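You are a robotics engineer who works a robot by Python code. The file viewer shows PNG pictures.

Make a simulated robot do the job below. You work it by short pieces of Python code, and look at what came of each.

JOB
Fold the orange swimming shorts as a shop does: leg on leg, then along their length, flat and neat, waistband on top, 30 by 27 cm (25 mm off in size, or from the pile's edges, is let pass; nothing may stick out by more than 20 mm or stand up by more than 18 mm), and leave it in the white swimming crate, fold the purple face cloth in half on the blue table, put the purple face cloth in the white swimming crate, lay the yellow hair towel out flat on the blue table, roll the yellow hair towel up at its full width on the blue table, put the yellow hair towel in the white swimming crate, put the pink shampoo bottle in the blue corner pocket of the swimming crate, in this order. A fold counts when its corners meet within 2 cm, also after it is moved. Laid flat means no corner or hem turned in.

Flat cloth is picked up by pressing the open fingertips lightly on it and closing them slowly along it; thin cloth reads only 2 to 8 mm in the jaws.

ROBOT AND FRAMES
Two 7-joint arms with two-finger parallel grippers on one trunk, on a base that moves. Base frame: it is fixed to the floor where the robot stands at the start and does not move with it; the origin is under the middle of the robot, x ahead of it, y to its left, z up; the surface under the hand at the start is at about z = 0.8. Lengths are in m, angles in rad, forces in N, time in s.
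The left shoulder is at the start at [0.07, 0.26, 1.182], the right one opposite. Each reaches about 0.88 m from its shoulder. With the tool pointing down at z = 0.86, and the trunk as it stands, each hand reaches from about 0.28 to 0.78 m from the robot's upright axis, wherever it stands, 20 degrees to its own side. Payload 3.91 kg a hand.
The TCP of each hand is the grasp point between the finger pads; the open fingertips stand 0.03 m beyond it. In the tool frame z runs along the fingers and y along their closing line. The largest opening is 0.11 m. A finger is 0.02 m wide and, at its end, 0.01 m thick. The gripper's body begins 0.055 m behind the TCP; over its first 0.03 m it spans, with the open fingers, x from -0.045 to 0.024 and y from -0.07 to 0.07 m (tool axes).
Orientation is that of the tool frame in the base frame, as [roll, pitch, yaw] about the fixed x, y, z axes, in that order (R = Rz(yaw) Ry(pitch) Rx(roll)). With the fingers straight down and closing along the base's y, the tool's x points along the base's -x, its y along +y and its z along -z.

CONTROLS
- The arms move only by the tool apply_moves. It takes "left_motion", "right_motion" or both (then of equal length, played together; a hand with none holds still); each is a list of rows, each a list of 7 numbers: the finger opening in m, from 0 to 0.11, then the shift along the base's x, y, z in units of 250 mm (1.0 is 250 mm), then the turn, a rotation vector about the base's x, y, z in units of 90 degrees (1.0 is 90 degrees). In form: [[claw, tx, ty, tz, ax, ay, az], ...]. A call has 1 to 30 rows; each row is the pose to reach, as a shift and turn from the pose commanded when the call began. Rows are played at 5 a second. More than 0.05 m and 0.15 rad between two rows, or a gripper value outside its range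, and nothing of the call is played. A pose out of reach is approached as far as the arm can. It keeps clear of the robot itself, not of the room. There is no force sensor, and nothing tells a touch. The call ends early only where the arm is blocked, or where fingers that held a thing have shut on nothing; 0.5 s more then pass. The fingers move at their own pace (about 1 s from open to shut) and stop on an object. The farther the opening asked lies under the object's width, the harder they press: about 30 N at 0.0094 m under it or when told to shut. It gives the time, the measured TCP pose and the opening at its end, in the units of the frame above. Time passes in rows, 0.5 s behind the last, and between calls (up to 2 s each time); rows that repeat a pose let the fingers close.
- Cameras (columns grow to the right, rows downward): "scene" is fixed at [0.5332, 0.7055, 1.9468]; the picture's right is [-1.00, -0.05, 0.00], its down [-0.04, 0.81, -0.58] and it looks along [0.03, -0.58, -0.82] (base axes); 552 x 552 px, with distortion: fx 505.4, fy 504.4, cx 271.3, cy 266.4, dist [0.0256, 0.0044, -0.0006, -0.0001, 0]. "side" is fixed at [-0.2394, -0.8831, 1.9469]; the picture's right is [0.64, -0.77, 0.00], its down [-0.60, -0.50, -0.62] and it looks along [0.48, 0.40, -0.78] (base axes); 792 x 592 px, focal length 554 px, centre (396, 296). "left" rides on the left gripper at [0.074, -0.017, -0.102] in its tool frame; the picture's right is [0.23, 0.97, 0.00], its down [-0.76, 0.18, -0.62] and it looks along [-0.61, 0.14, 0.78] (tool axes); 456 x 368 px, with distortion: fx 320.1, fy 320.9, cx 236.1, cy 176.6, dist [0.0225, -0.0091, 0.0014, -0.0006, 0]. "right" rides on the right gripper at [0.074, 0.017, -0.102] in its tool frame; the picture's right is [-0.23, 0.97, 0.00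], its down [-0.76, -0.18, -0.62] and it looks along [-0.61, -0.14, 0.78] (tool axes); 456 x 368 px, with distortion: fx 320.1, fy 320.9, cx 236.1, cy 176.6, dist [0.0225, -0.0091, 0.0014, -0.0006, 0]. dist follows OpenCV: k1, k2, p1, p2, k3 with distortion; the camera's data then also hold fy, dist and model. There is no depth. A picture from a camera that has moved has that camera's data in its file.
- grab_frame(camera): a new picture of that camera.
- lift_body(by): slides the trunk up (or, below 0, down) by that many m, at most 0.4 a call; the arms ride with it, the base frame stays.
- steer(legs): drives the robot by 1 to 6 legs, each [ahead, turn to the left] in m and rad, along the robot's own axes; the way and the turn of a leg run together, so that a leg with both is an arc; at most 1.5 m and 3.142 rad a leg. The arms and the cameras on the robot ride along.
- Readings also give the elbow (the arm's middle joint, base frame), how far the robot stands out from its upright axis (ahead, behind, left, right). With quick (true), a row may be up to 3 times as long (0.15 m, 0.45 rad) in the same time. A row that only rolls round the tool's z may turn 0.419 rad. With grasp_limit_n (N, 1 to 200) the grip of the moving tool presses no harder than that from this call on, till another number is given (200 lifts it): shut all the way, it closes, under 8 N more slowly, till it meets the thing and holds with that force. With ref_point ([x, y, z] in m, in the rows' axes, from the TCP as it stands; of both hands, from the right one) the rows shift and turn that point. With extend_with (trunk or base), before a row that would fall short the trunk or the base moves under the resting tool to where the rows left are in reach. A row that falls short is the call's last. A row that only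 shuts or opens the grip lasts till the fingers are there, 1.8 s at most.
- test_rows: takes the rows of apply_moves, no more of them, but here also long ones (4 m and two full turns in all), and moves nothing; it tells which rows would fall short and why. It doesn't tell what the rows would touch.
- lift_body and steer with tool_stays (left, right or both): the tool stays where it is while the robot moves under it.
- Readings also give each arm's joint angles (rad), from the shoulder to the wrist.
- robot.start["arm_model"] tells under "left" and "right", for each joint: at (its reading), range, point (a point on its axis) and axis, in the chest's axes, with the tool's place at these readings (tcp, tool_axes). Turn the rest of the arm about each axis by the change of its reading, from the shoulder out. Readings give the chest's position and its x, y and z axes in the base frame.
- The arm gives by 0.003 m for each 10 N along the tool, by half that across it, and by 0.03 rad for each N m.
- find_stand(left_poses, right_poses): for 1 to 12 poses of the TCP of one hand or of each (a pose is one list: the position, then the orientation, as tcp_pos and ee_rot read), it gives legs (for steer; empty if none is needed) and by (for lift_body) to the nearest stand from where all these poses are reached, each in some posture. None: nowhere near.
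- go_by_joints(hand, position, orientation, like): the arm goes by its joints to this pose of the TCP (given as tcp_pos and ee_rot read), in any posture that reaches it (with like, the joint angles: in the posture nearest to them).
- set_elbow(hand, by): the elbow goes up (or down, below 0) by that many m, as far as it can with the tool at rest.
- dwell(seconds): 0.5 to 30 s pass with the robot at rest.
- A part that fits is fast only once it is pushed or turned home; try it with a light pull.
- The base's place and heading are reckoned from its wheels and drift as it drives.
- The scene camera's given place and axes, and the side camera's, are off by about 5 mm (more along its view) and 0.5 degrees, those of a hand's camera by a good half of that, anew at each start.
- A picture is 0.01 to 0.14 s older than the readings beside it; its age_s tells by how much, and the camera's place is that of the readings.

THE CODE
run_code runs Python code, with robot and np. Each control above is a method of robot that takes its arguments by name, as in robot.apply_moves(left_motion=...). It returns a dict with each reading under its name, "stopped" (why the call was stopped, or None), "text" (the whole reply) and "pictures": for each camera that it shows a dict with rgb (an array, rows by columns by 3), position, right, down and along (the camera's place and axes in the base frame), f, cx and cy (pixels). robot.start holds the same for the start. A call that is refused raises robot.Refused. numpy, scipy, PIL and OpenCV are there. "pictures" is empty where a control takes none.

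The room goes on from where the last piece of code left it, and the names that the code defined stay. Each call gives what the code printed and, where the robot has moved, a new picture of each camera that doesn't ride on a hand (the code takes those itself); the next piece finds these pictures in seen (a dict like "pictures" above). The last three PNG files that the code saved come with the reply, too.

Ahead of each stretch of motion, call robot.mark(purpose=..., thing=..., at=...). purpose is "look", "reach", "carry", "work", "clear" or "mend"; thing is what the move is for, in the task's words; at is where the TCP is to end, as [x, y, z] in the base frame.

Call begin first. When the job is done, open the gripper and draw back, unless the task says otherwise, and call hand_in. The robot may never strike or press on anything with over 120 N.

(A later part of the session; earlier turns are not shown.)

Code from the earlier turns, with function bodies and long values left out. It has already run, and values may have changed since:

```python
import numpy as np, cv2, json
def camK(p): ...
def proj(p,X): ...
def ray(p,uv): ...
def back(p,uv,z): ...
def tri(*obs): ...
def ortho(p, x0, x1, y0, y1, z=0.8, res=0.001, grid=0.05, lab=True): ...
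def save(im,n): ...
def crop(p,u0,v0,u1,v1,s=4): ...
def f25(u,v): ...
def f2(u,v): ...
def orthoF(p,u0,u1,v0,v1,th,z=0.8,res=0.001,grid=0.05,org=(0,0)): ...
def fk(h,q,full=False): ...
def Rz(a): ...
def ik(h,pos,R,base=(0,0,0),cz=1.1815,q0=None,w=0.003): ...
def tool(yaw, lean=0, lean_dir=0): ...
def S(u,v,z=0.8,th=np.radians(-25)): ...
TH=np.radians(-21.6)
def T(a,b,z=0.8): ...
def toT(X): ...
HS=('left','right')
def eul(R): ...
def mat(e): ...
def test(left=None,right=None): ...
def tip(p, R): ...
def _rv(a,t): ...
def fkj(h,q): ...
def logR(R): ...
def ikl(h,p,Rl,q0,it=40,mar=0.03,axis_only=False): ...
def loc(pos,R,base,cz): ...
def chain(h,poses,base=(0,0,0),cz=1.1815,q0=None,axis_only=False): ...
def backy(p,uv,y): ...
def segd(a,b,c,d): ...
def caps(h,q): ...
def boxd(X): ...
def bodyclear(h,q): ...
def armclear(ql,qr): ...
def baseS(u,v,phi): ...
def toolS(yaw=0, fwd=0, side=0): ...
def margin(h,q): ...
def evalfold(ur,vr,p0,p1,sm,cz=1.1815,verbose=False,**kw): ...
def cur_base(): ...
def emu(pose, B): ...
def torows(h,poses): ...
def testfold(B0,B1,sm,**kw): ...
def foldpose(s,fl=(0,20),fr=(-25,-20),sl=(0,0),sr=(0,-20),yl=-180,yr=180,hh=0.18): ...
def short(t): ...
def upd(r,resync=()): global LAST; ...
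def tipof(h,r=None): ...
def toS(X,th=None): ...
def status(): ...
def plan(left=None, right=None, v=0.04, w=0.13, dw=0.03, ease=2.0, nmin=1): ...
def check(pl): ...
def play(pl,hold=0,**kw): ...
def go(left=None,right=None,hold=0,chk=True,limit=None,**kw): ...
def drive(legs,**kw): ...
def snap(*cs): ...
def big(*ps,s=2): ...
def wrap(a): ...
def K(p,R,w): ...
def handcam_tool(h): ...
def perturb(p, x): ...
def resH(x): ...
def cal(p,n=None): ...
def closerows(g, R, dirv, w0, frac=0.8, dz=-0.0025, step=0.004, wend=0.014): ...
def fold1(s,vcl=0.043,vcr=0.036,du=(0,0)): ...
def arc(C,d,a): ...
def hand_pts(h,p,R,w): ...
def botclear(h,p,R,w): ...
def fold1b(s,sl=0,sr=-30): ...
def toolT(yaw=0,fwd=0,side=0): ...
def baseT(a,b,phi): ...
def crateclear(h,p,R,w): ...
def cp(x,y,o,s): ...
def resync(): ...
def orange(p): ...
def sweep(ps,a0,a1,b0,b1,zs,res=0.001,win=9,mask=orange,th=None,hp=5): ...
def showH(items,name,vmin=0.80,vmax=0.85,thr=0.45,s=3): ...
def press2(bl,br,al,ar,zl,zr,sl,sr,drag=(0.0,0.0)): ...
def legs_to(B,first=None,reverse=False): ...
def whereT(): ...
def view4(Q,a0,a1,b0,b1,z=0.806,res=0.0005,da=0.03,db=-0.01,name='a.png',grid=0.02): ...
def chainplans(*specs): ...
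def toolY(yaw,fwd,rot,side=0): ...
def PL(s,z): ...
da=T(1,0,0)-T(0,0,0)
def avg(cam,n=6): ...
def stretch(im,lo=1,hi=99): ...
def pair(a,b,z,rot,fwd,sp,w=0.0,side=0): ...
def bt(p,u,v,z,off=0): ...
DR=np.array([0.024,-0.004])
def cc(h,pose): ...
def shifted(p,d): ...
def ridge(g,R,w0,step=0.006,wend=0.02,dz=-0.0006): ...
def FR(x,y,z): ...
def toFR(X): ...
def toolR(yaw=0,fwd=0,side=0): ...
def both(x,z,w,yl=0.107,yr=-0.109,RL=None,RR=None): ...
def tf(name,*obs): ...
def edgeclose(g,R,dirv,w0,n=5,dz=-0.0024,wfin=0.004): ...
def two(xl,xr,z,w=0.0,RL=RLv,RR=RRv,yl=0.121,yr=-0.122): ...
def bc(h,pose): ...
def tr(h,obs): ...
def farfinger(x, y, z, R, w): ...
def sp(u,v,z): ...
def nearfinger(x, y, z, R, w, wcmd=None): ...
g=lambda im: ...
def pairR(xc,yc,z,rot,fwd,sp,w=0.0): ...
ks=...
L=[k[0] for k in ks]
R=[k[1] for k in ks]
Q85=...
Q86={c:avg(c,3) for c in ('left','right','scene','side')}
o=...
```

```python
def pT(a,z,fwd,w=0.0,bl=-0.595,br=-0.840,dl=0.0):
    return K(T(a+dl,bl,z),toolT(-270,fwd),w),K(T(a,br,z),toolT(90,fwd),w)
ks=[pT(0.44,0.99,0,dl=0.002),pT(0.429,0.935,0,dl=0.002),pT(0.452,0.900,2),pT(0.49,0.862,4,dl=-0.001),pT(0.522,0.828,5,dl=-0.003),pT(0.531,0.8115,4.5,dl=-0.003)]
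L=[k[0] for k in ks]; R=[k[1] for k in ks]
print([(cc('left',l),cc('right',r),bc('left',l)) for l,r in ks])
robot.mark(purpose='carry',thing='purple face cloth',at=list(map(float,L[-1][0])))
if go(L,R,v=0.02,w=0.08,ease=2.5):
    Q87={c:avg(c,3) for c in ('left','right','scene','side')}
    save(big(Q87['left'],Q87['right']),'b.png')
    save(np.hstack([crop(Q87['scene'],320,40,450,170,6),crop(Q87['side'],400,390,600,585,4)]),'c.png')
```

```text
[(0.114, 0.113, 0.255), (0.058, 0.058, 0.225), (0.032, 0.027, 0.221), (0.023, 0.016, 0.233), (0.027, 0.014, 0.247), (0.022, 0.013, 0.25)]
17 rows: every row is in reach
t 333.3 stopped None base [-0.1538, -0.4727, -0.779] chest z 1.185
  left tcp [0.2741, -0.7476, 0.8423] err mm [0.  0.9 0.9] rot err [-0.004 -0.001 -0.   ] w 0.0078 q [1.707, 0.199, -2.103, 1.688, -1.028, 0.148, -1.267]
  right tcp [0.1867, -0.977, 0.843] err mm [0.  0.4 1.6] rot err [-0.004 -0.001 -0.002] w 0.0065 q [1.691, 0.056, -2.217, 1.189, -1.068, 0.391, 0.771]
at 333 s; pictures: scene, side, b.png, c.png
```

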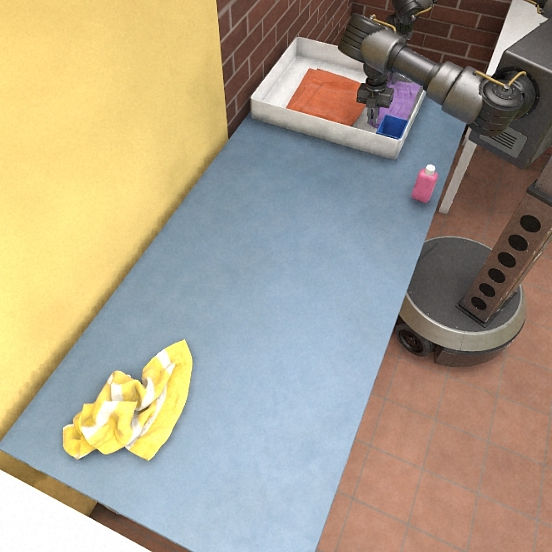

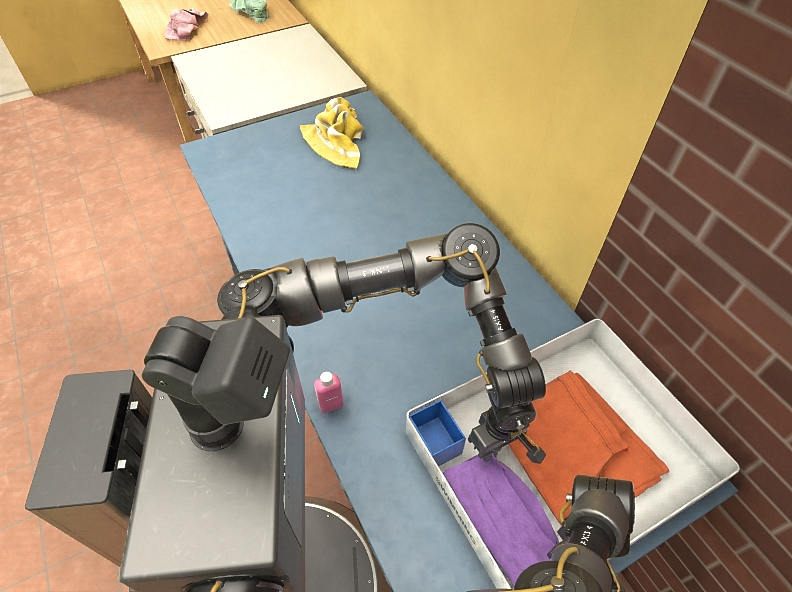

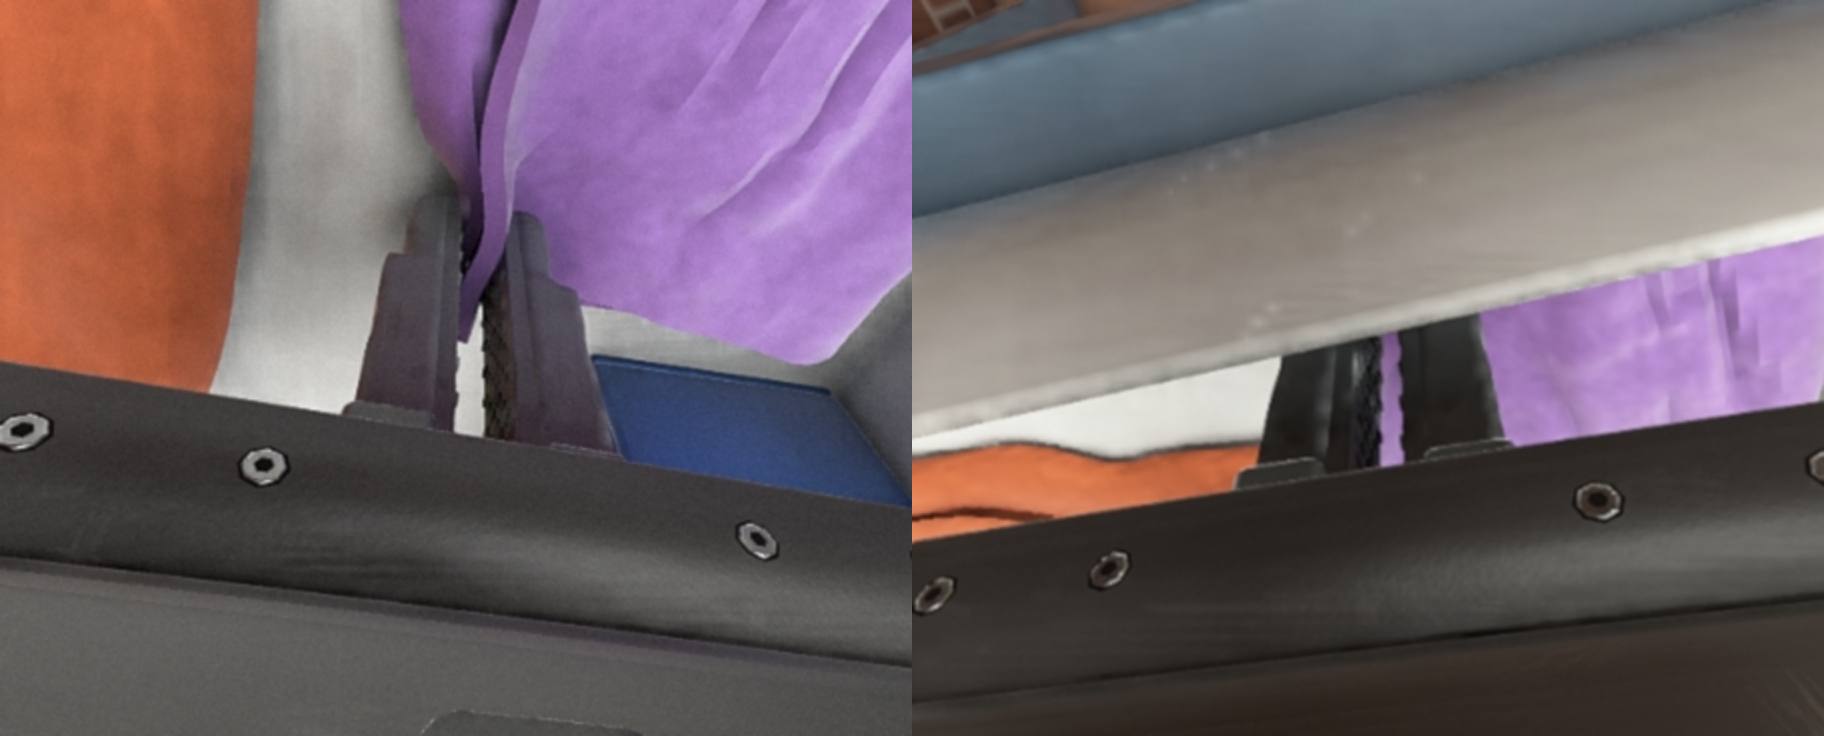

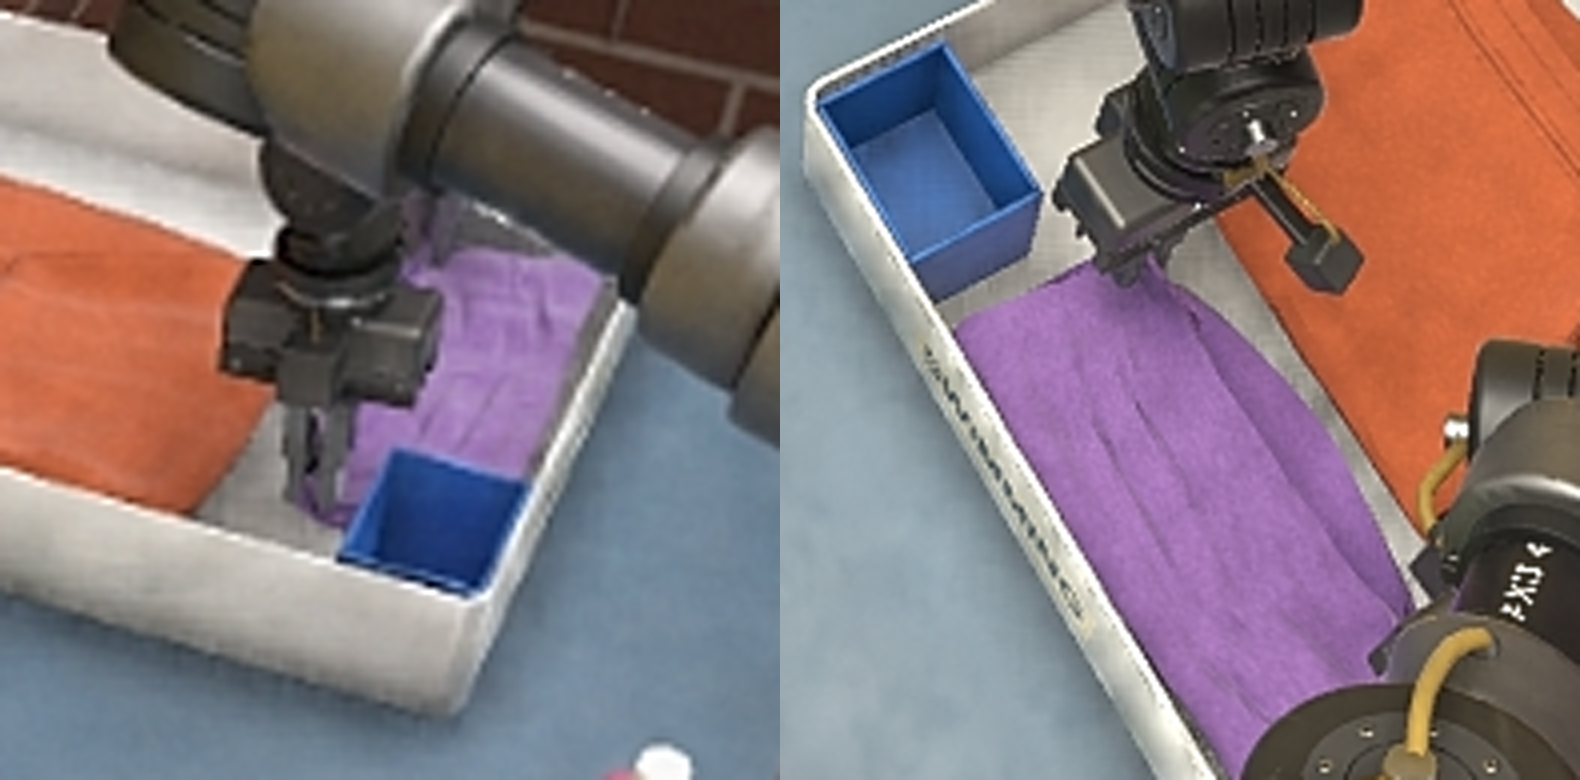

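```python
def nearT(a,b,z,R,w,wcmd=None):
    yv=R[:,1]*np.sign(R[:,1]@da)
    return K(T(a,b,z)+yv*(w/2),R,w if wcmd is None else wcmd)
aL,aR=0.528-0.0039,0.531-0.0033
pl={'left':[],'right':[]}
for (wl,z,f,d) in [(0.018,0.8108,4.5,0.0005),(0.028,0.8108,4.5,0.001),(0.037,0.8108,4.5,0.001),(0.044,0.8108,4.5,0.001)]:
    pl['left'].append(nearT(aL+d,-0.595,z,toolT(-270,f),wl)); pl['right'].append(nearT(aR+d,-0.840,z+0.0003,toolT(90,f),wl))
robot.mark(purpose='clear',thing='purple face cloth',at=list(map(float,pl['left'][-1][0])))
if check(pl):
    play(pl)
    Q88={c:avg(c,4) for c in ('left','right','scene','side')}
    save(big(Q88['left'],Q88['right']),'b.png')
    save(np.hstack([crop(Q88['scene'],340,60,430,150,9),crop(Q88['side'],420,410,582,572,5)]),'c.png')
```

```text
4 rows: every row is in reach
t 334.5 stopped None base [-0.1538, -0.4727, -0.779] chest z 1.185
  left tcp [0.2914, -0.7545, 0.8403] err mm [-0.4  1.   1.3] rot err [0.004 0.006 0.002] w 0.0444 q [1.703, 0.195, -2.119, 1.609, -1.026, 0.195, -1.332]
  right tcp [0.2049, -0.9835, 0.8407] err mm [-0.   1.1  1.4] rot err [ 0.     0.005 -0.002] w 0.0444 q [1.669, -0.009, -2.253, 1.04, -1.072, 0.468, 0.71]
at 334 s; pictures: scene, side, b.png, c.png
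```

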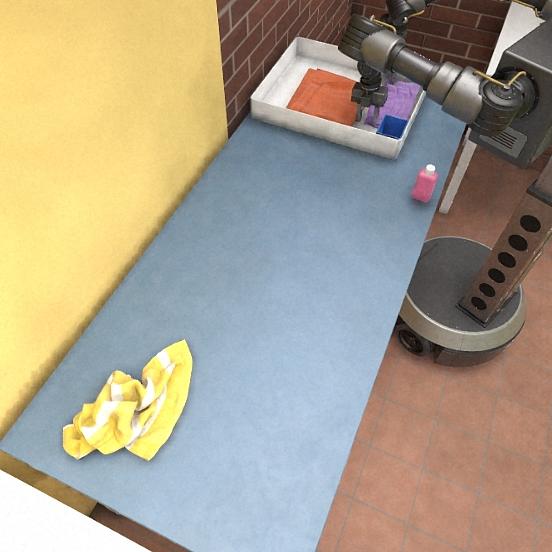

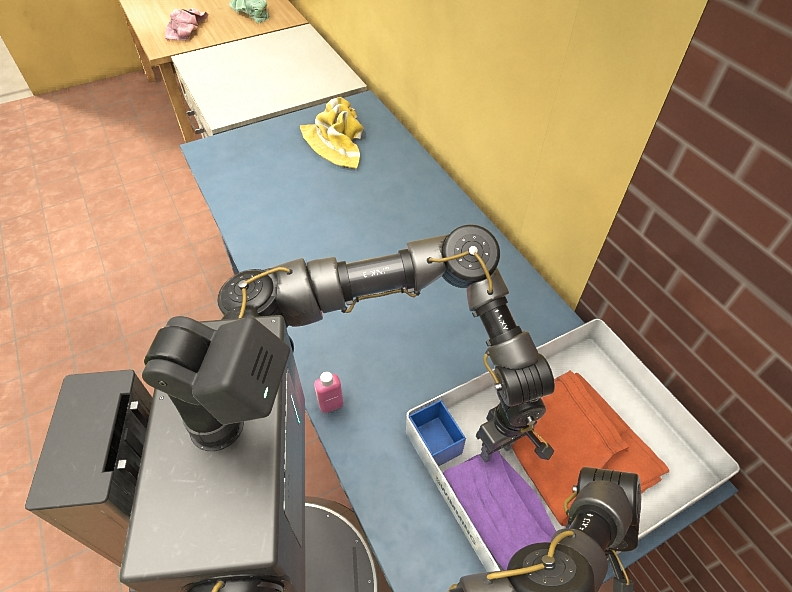

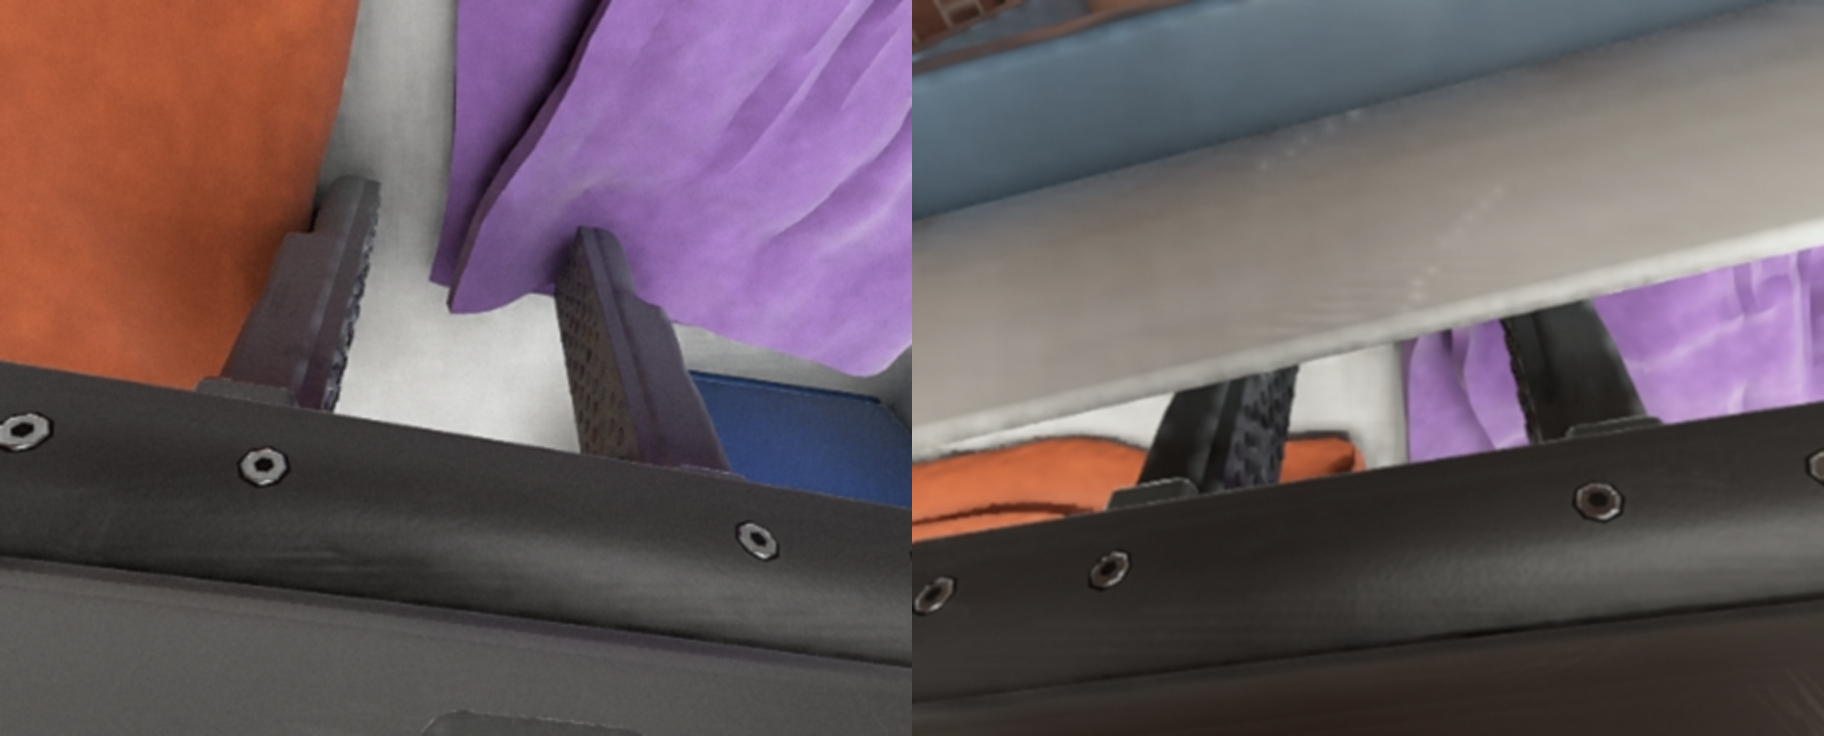

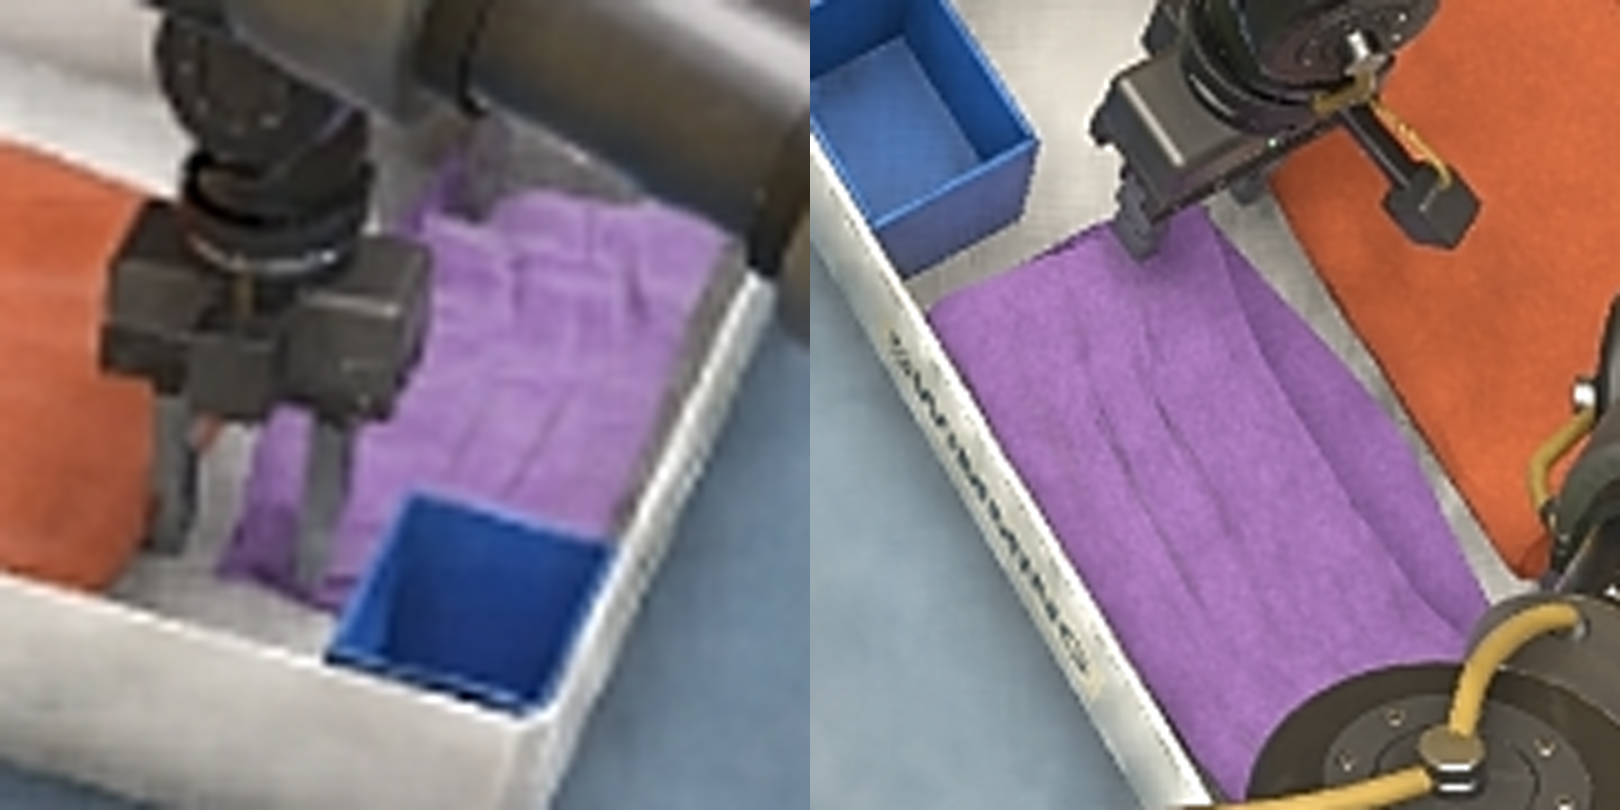

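```python
L=[K(T(0.546,-0.595,0.85),toolT(-270,4),0.044),K(T(0.535,-0.575,0.90),toolT(-270,2),0.05)]
R=[K(T(0.549,-0.838,0.85),toolT(90,4),0.044),K(T(0.535,-0.800,0.90),toolT(90,2),0.07)]
robot.mark(purpose='clear',thing='purple face cloth',at=list(map(float,L[-1][0])))
if go(L,R,v=0.025,ease=1.5):
    Q89={c:avg(c,5) for c in ('left','right','scene','side')}
    save(big(Q89['left'],Q89['right']),'b.png')
    view4(Q89,0.36,0.64,-0.90,-0.52,z=0.814,da=0.024,db=-0.004)
    save(np.hstack([crop(Q89['scene'],340,60,430,150,9),crop(Q89['side'],420,430,582,592,5)]),'c.png')
```

```text
6 rows: every row is in reach
t 336.1 stopped None base [-0.1538, -0.4727, -0.779] chest z 1.1849
  left tcp [0.2871, -0.7322, 0.9302] err mm [ 0.4 -0.2  0.2] rot err [0.003 0.    0.002] w 0.0492 q [1.881, 0.272, -2.028, 1.829, -1.129, 0.232, -1.208]
  right tcp [0.2041, -0.9407, 0.9299] err mm [ 0.2  0.5 -0.1] rot err [-0. -0. -0.] w 0.0703 q [1.838, 0.058, -2.084, 1.33, -1.169, 0.4, 0.876]
at 336 s; pictures: scene, side, b.png, a.png, c.png
```

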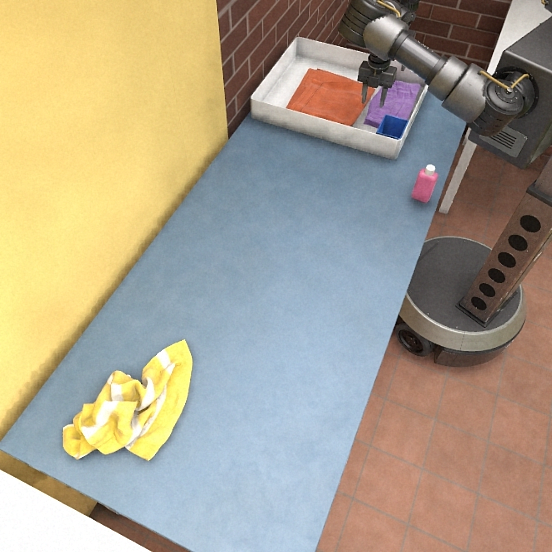

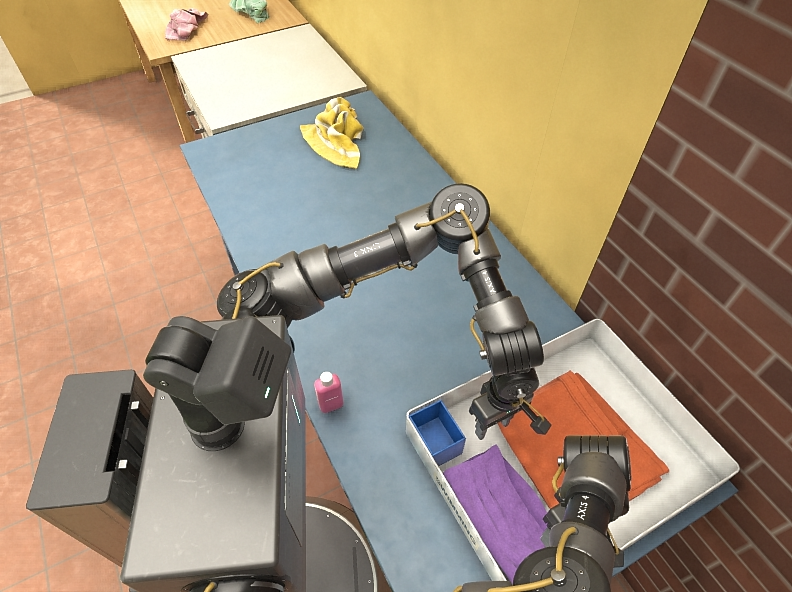

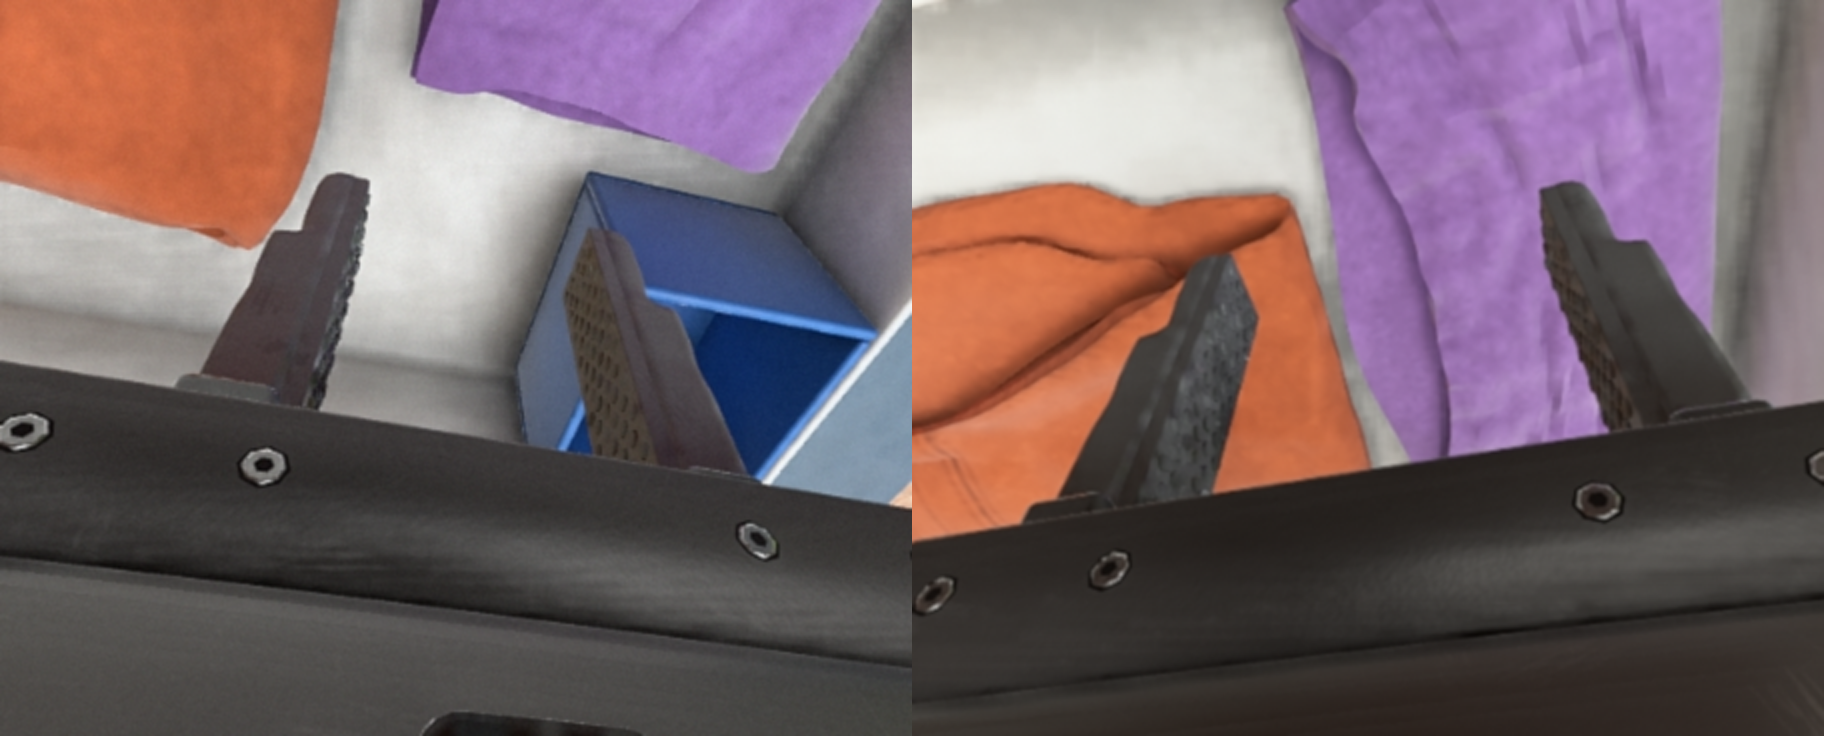

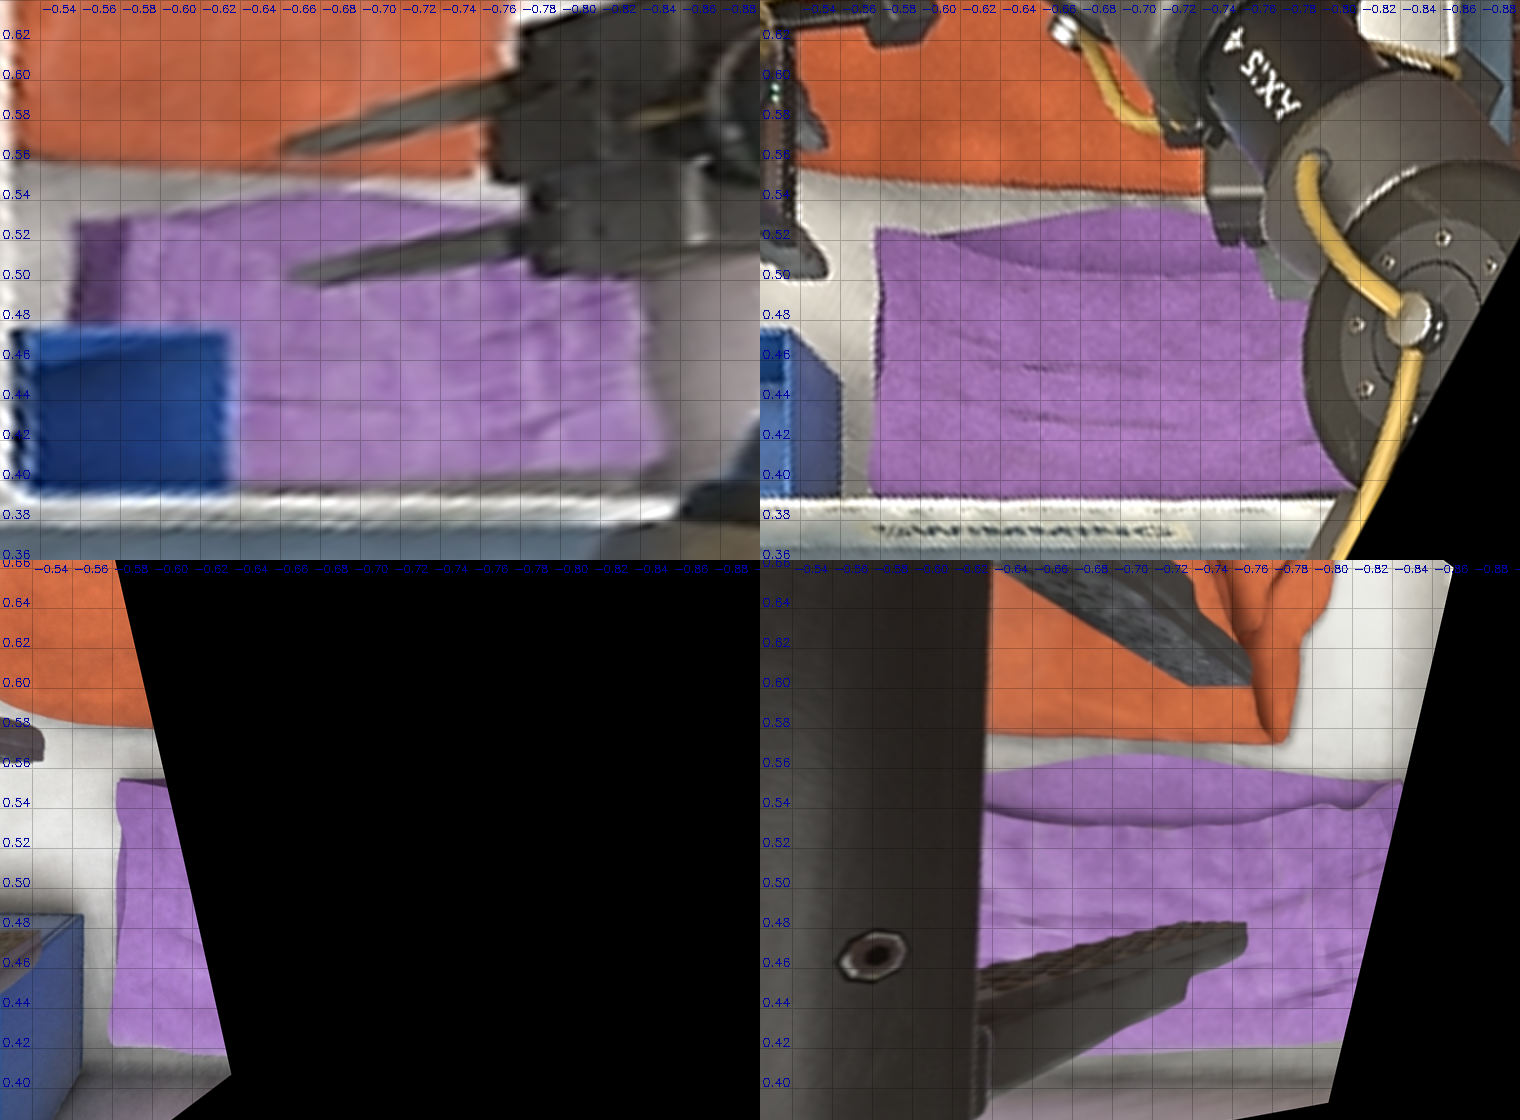

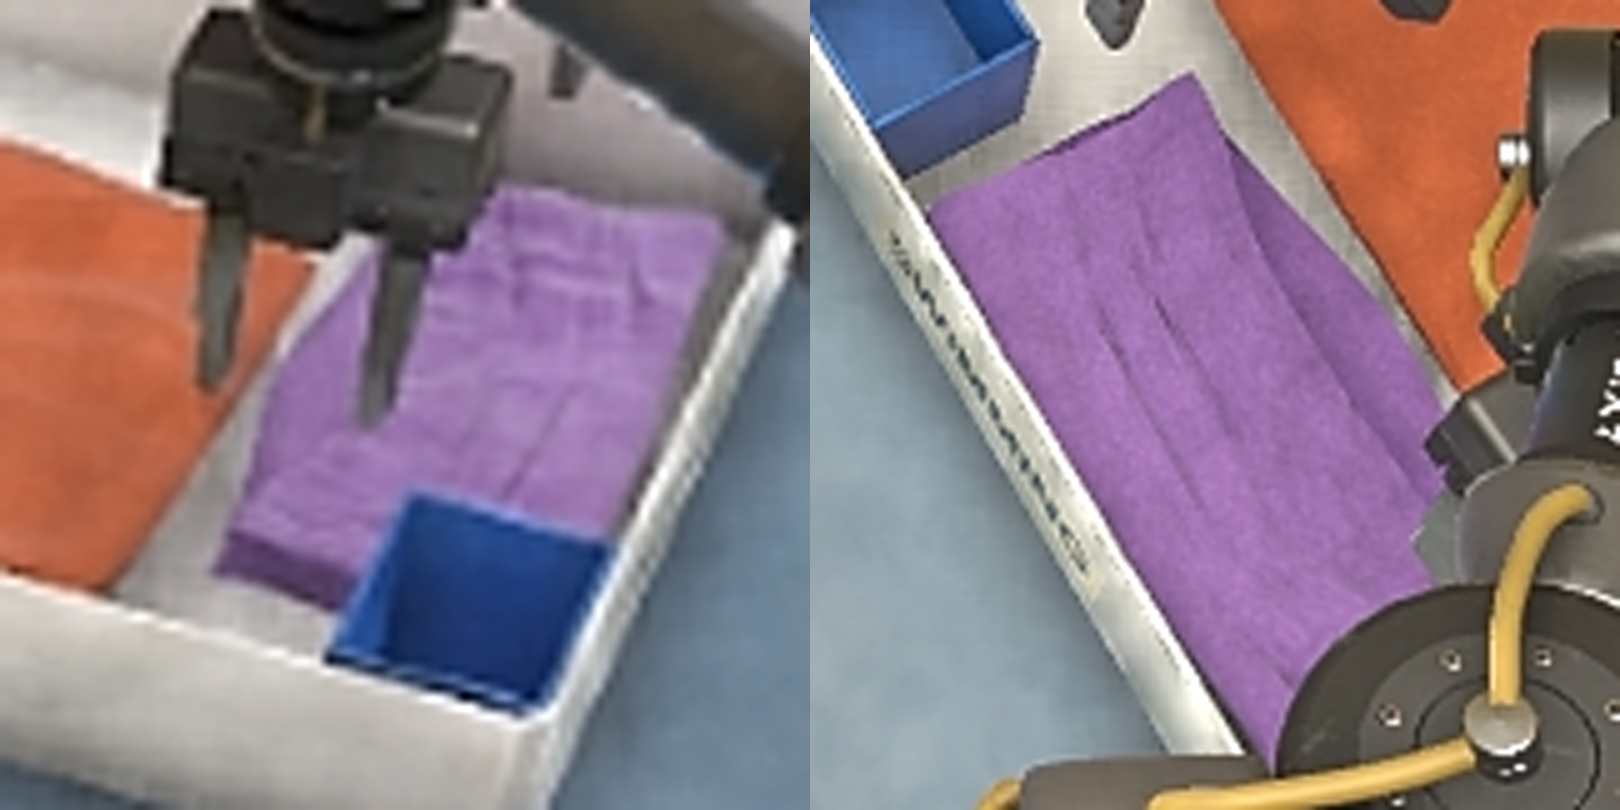

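```python
sc=avg('scene',12); sd=avg('side',12)
save(np.hstack([crop(sc,50,325,210,475,6),crop(sd,290,85,380,175,10)]),'b.png')
save(np.hstack([orthoF(p,0.52,0.92,0.34,0.84,TH,0.805,0.0006,0.02) for p in (sc,sd)]),'a.png')
```

```text
at 336 s; pictures: b.png, a.png
```

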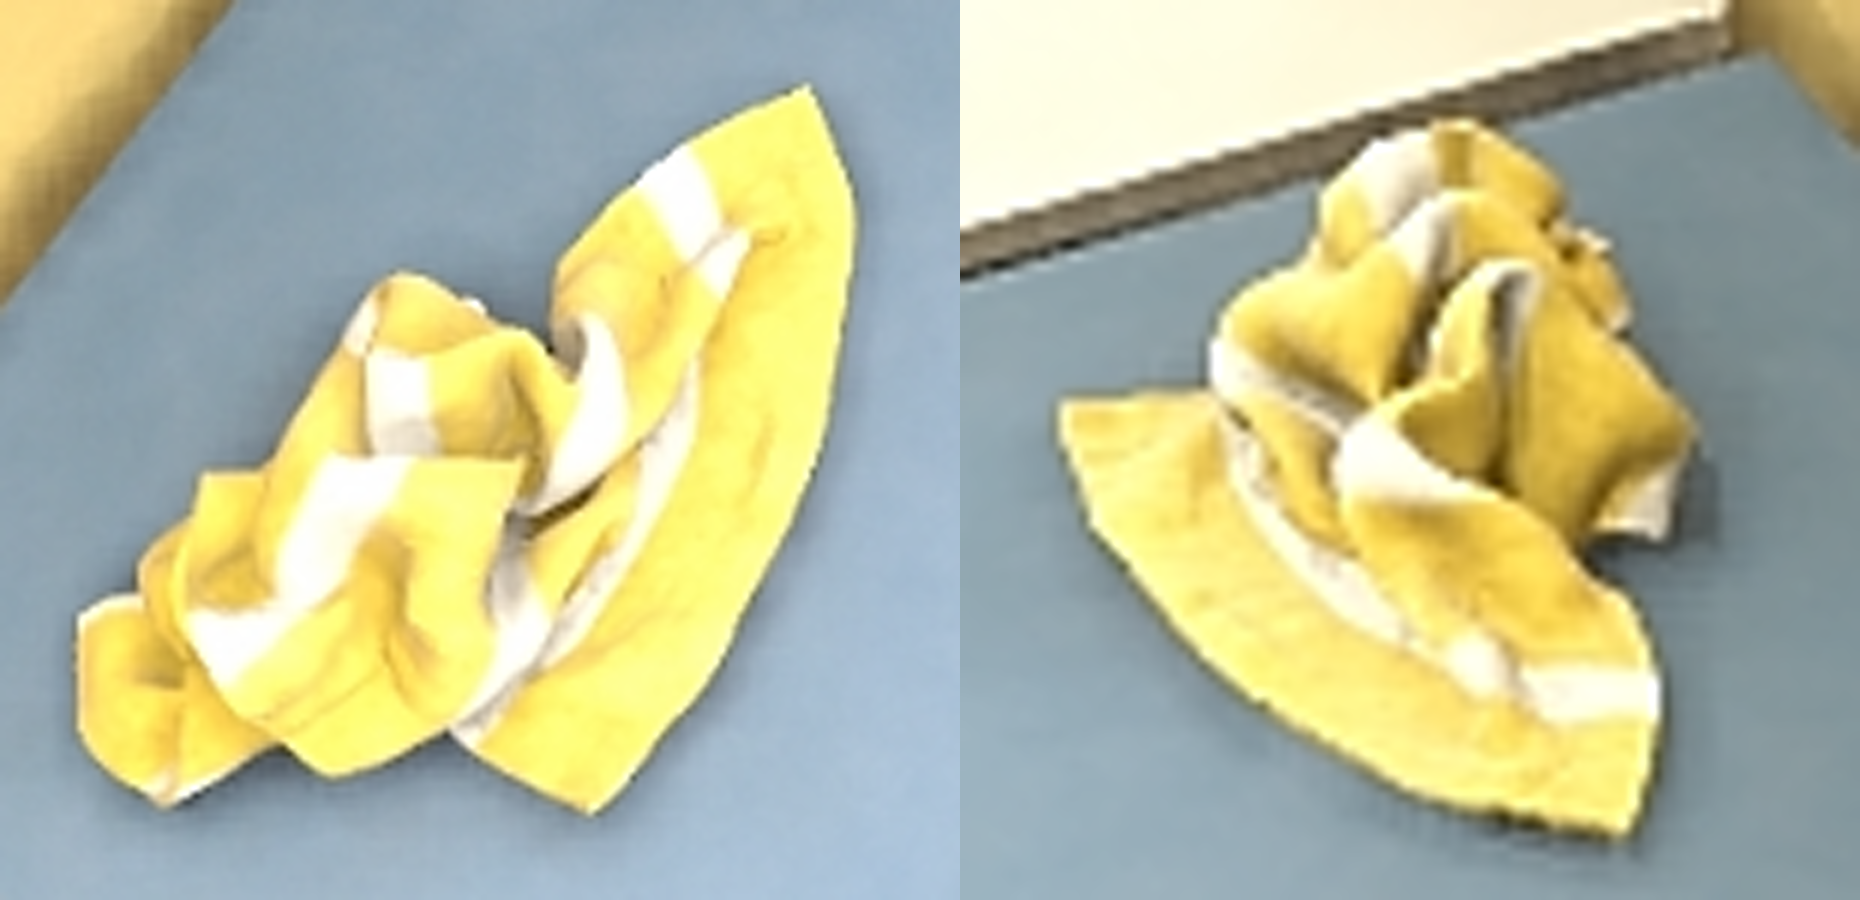

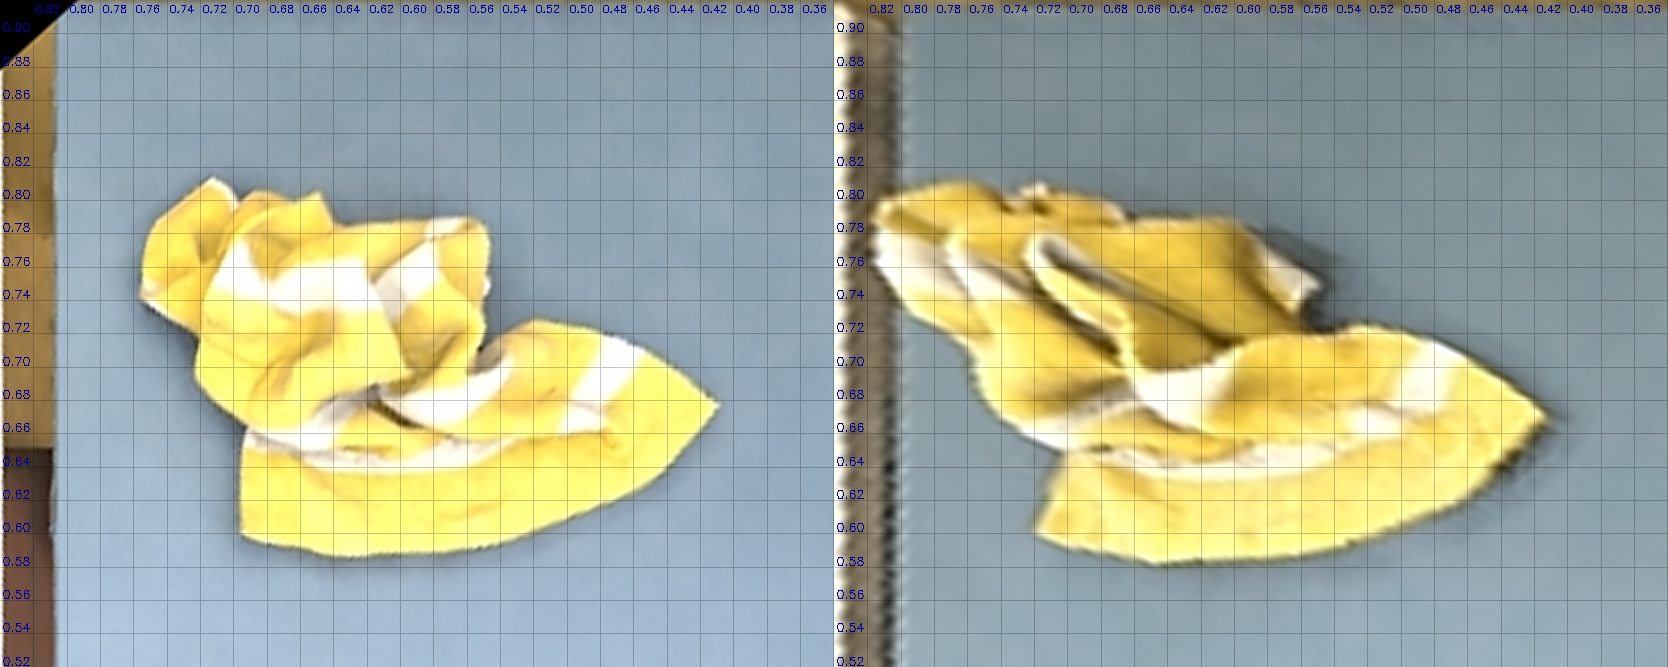

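```python
L=[K(FR(0.515,0.13,0.95),Rz(np.radians(8))@toolR(-270,0),0.055),K(FR(0.53,0.14,0.99),Rz(np.radians(-20))@toolR(-270,-4),0.06)]
R=[K(FR(0.57,-0.11,0.95),Rz(np.radians(27))@toolR(90,0),0.065),K(FR(0.56,-0.15,0.99),Rz(np.radians(34))@toolR(90,-4),0.06)]
print({h:toFR(tipof(h)).round(3) for h in HS})
robot.mark(purpose='clear',thing='purple face cloth',at=list(map(float,L[-1][0])))
if go(L,R,v=0.03,w=0.12):
    Q90={c:avg(c,3) for c in ('left','right','scene','side')}
    save(big(Q90['left'],Q90['right']),'b.png')
    C=cur_base(); hd=np.degrees(wrap(C[2]-TH)); b0=toT([C[0],C[1],0])
    legs=[[0,np.radians(90-hd)],[0.356-b0[1],0],[0.07,np.radians(-76)]]
    print(legs)
    robot.mark(purpose='reach',thing='yellow hair towel',at=list(map(float,T(0.565,0.66,1.02))))
    drive(legs); whereT()
    dx=Rz(cur_base()[2])@np.array([1.,0,0])
    print({h:toT(tipof(h)).round(4) for h in HS})
    Q91={c:avg(c,4) for c in ('left','right','scene','side')}
    save(big(Q91['left'],Q91['right']),'c.png')
    view4(Q91,0.50,0.86,0.34,0.80,z=0.805,res=0.0006,da=0,db=0)
```

```text
{'left': array([0.495, 0.125, 0.9  ]), 'right': array([ 0.583, -0.082,  0.9  ])}
9 rows: every row is in reach
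t 338.3 stopped None base [-0.1538, -0.4727, -0.779] chest z 1.183
  left tcp [0.3213, -0.7432, 1.0202] err mm [0.5 0.3 0.3] rot err [-0.002 -0.005  0.001] w 0.0591 q [2.107, 0.302, -2.07, 1.817, -1.101, 0.349, -2.004]
  right tcp [0.1381, -0.9718, 1.0197] err mm [ 0.8  0.7 -0.2] rot err [ 0.004 -0.001  0.004] w 0.0603 q [2.032, 0.328, -2.002, 1.676, -1.194, 0.36, 0.745]
[[0, np.float64(1.9728052083641212)], [np.float64(0.85212290108228), 0], [0.07, np.float64(-1.3264502315156905)]]

t 351.0 stopped None base [0.2032, 0.3521, -0.081] chest z 1.183
  left tcp [0.7416, 0.4503, 1.0196] err mm [0. 0. 0.] rot err [0. 0. 0.] w 0.0591 q [2.114, 0.297, -2.086, 1.819, -1.084, 0.353, -2.0]
  right tcp [0.7471, 0.1574, 1.02] err mm [0. 0. 0.] rot err [0. 0. 0.] w 0.0603 q [2.032, 0.33, -2.0, 1.676, -1.197, 0.36, 0.745]
base in table frame [0.059 0.402] 17.0
{'left': array([0.526, 0.692, 0.99 ]), 'right': array([0.638, 0.423, 0.99 ])}
at 351 s; pictures: scene, side, b.png, c.png, a.png
```

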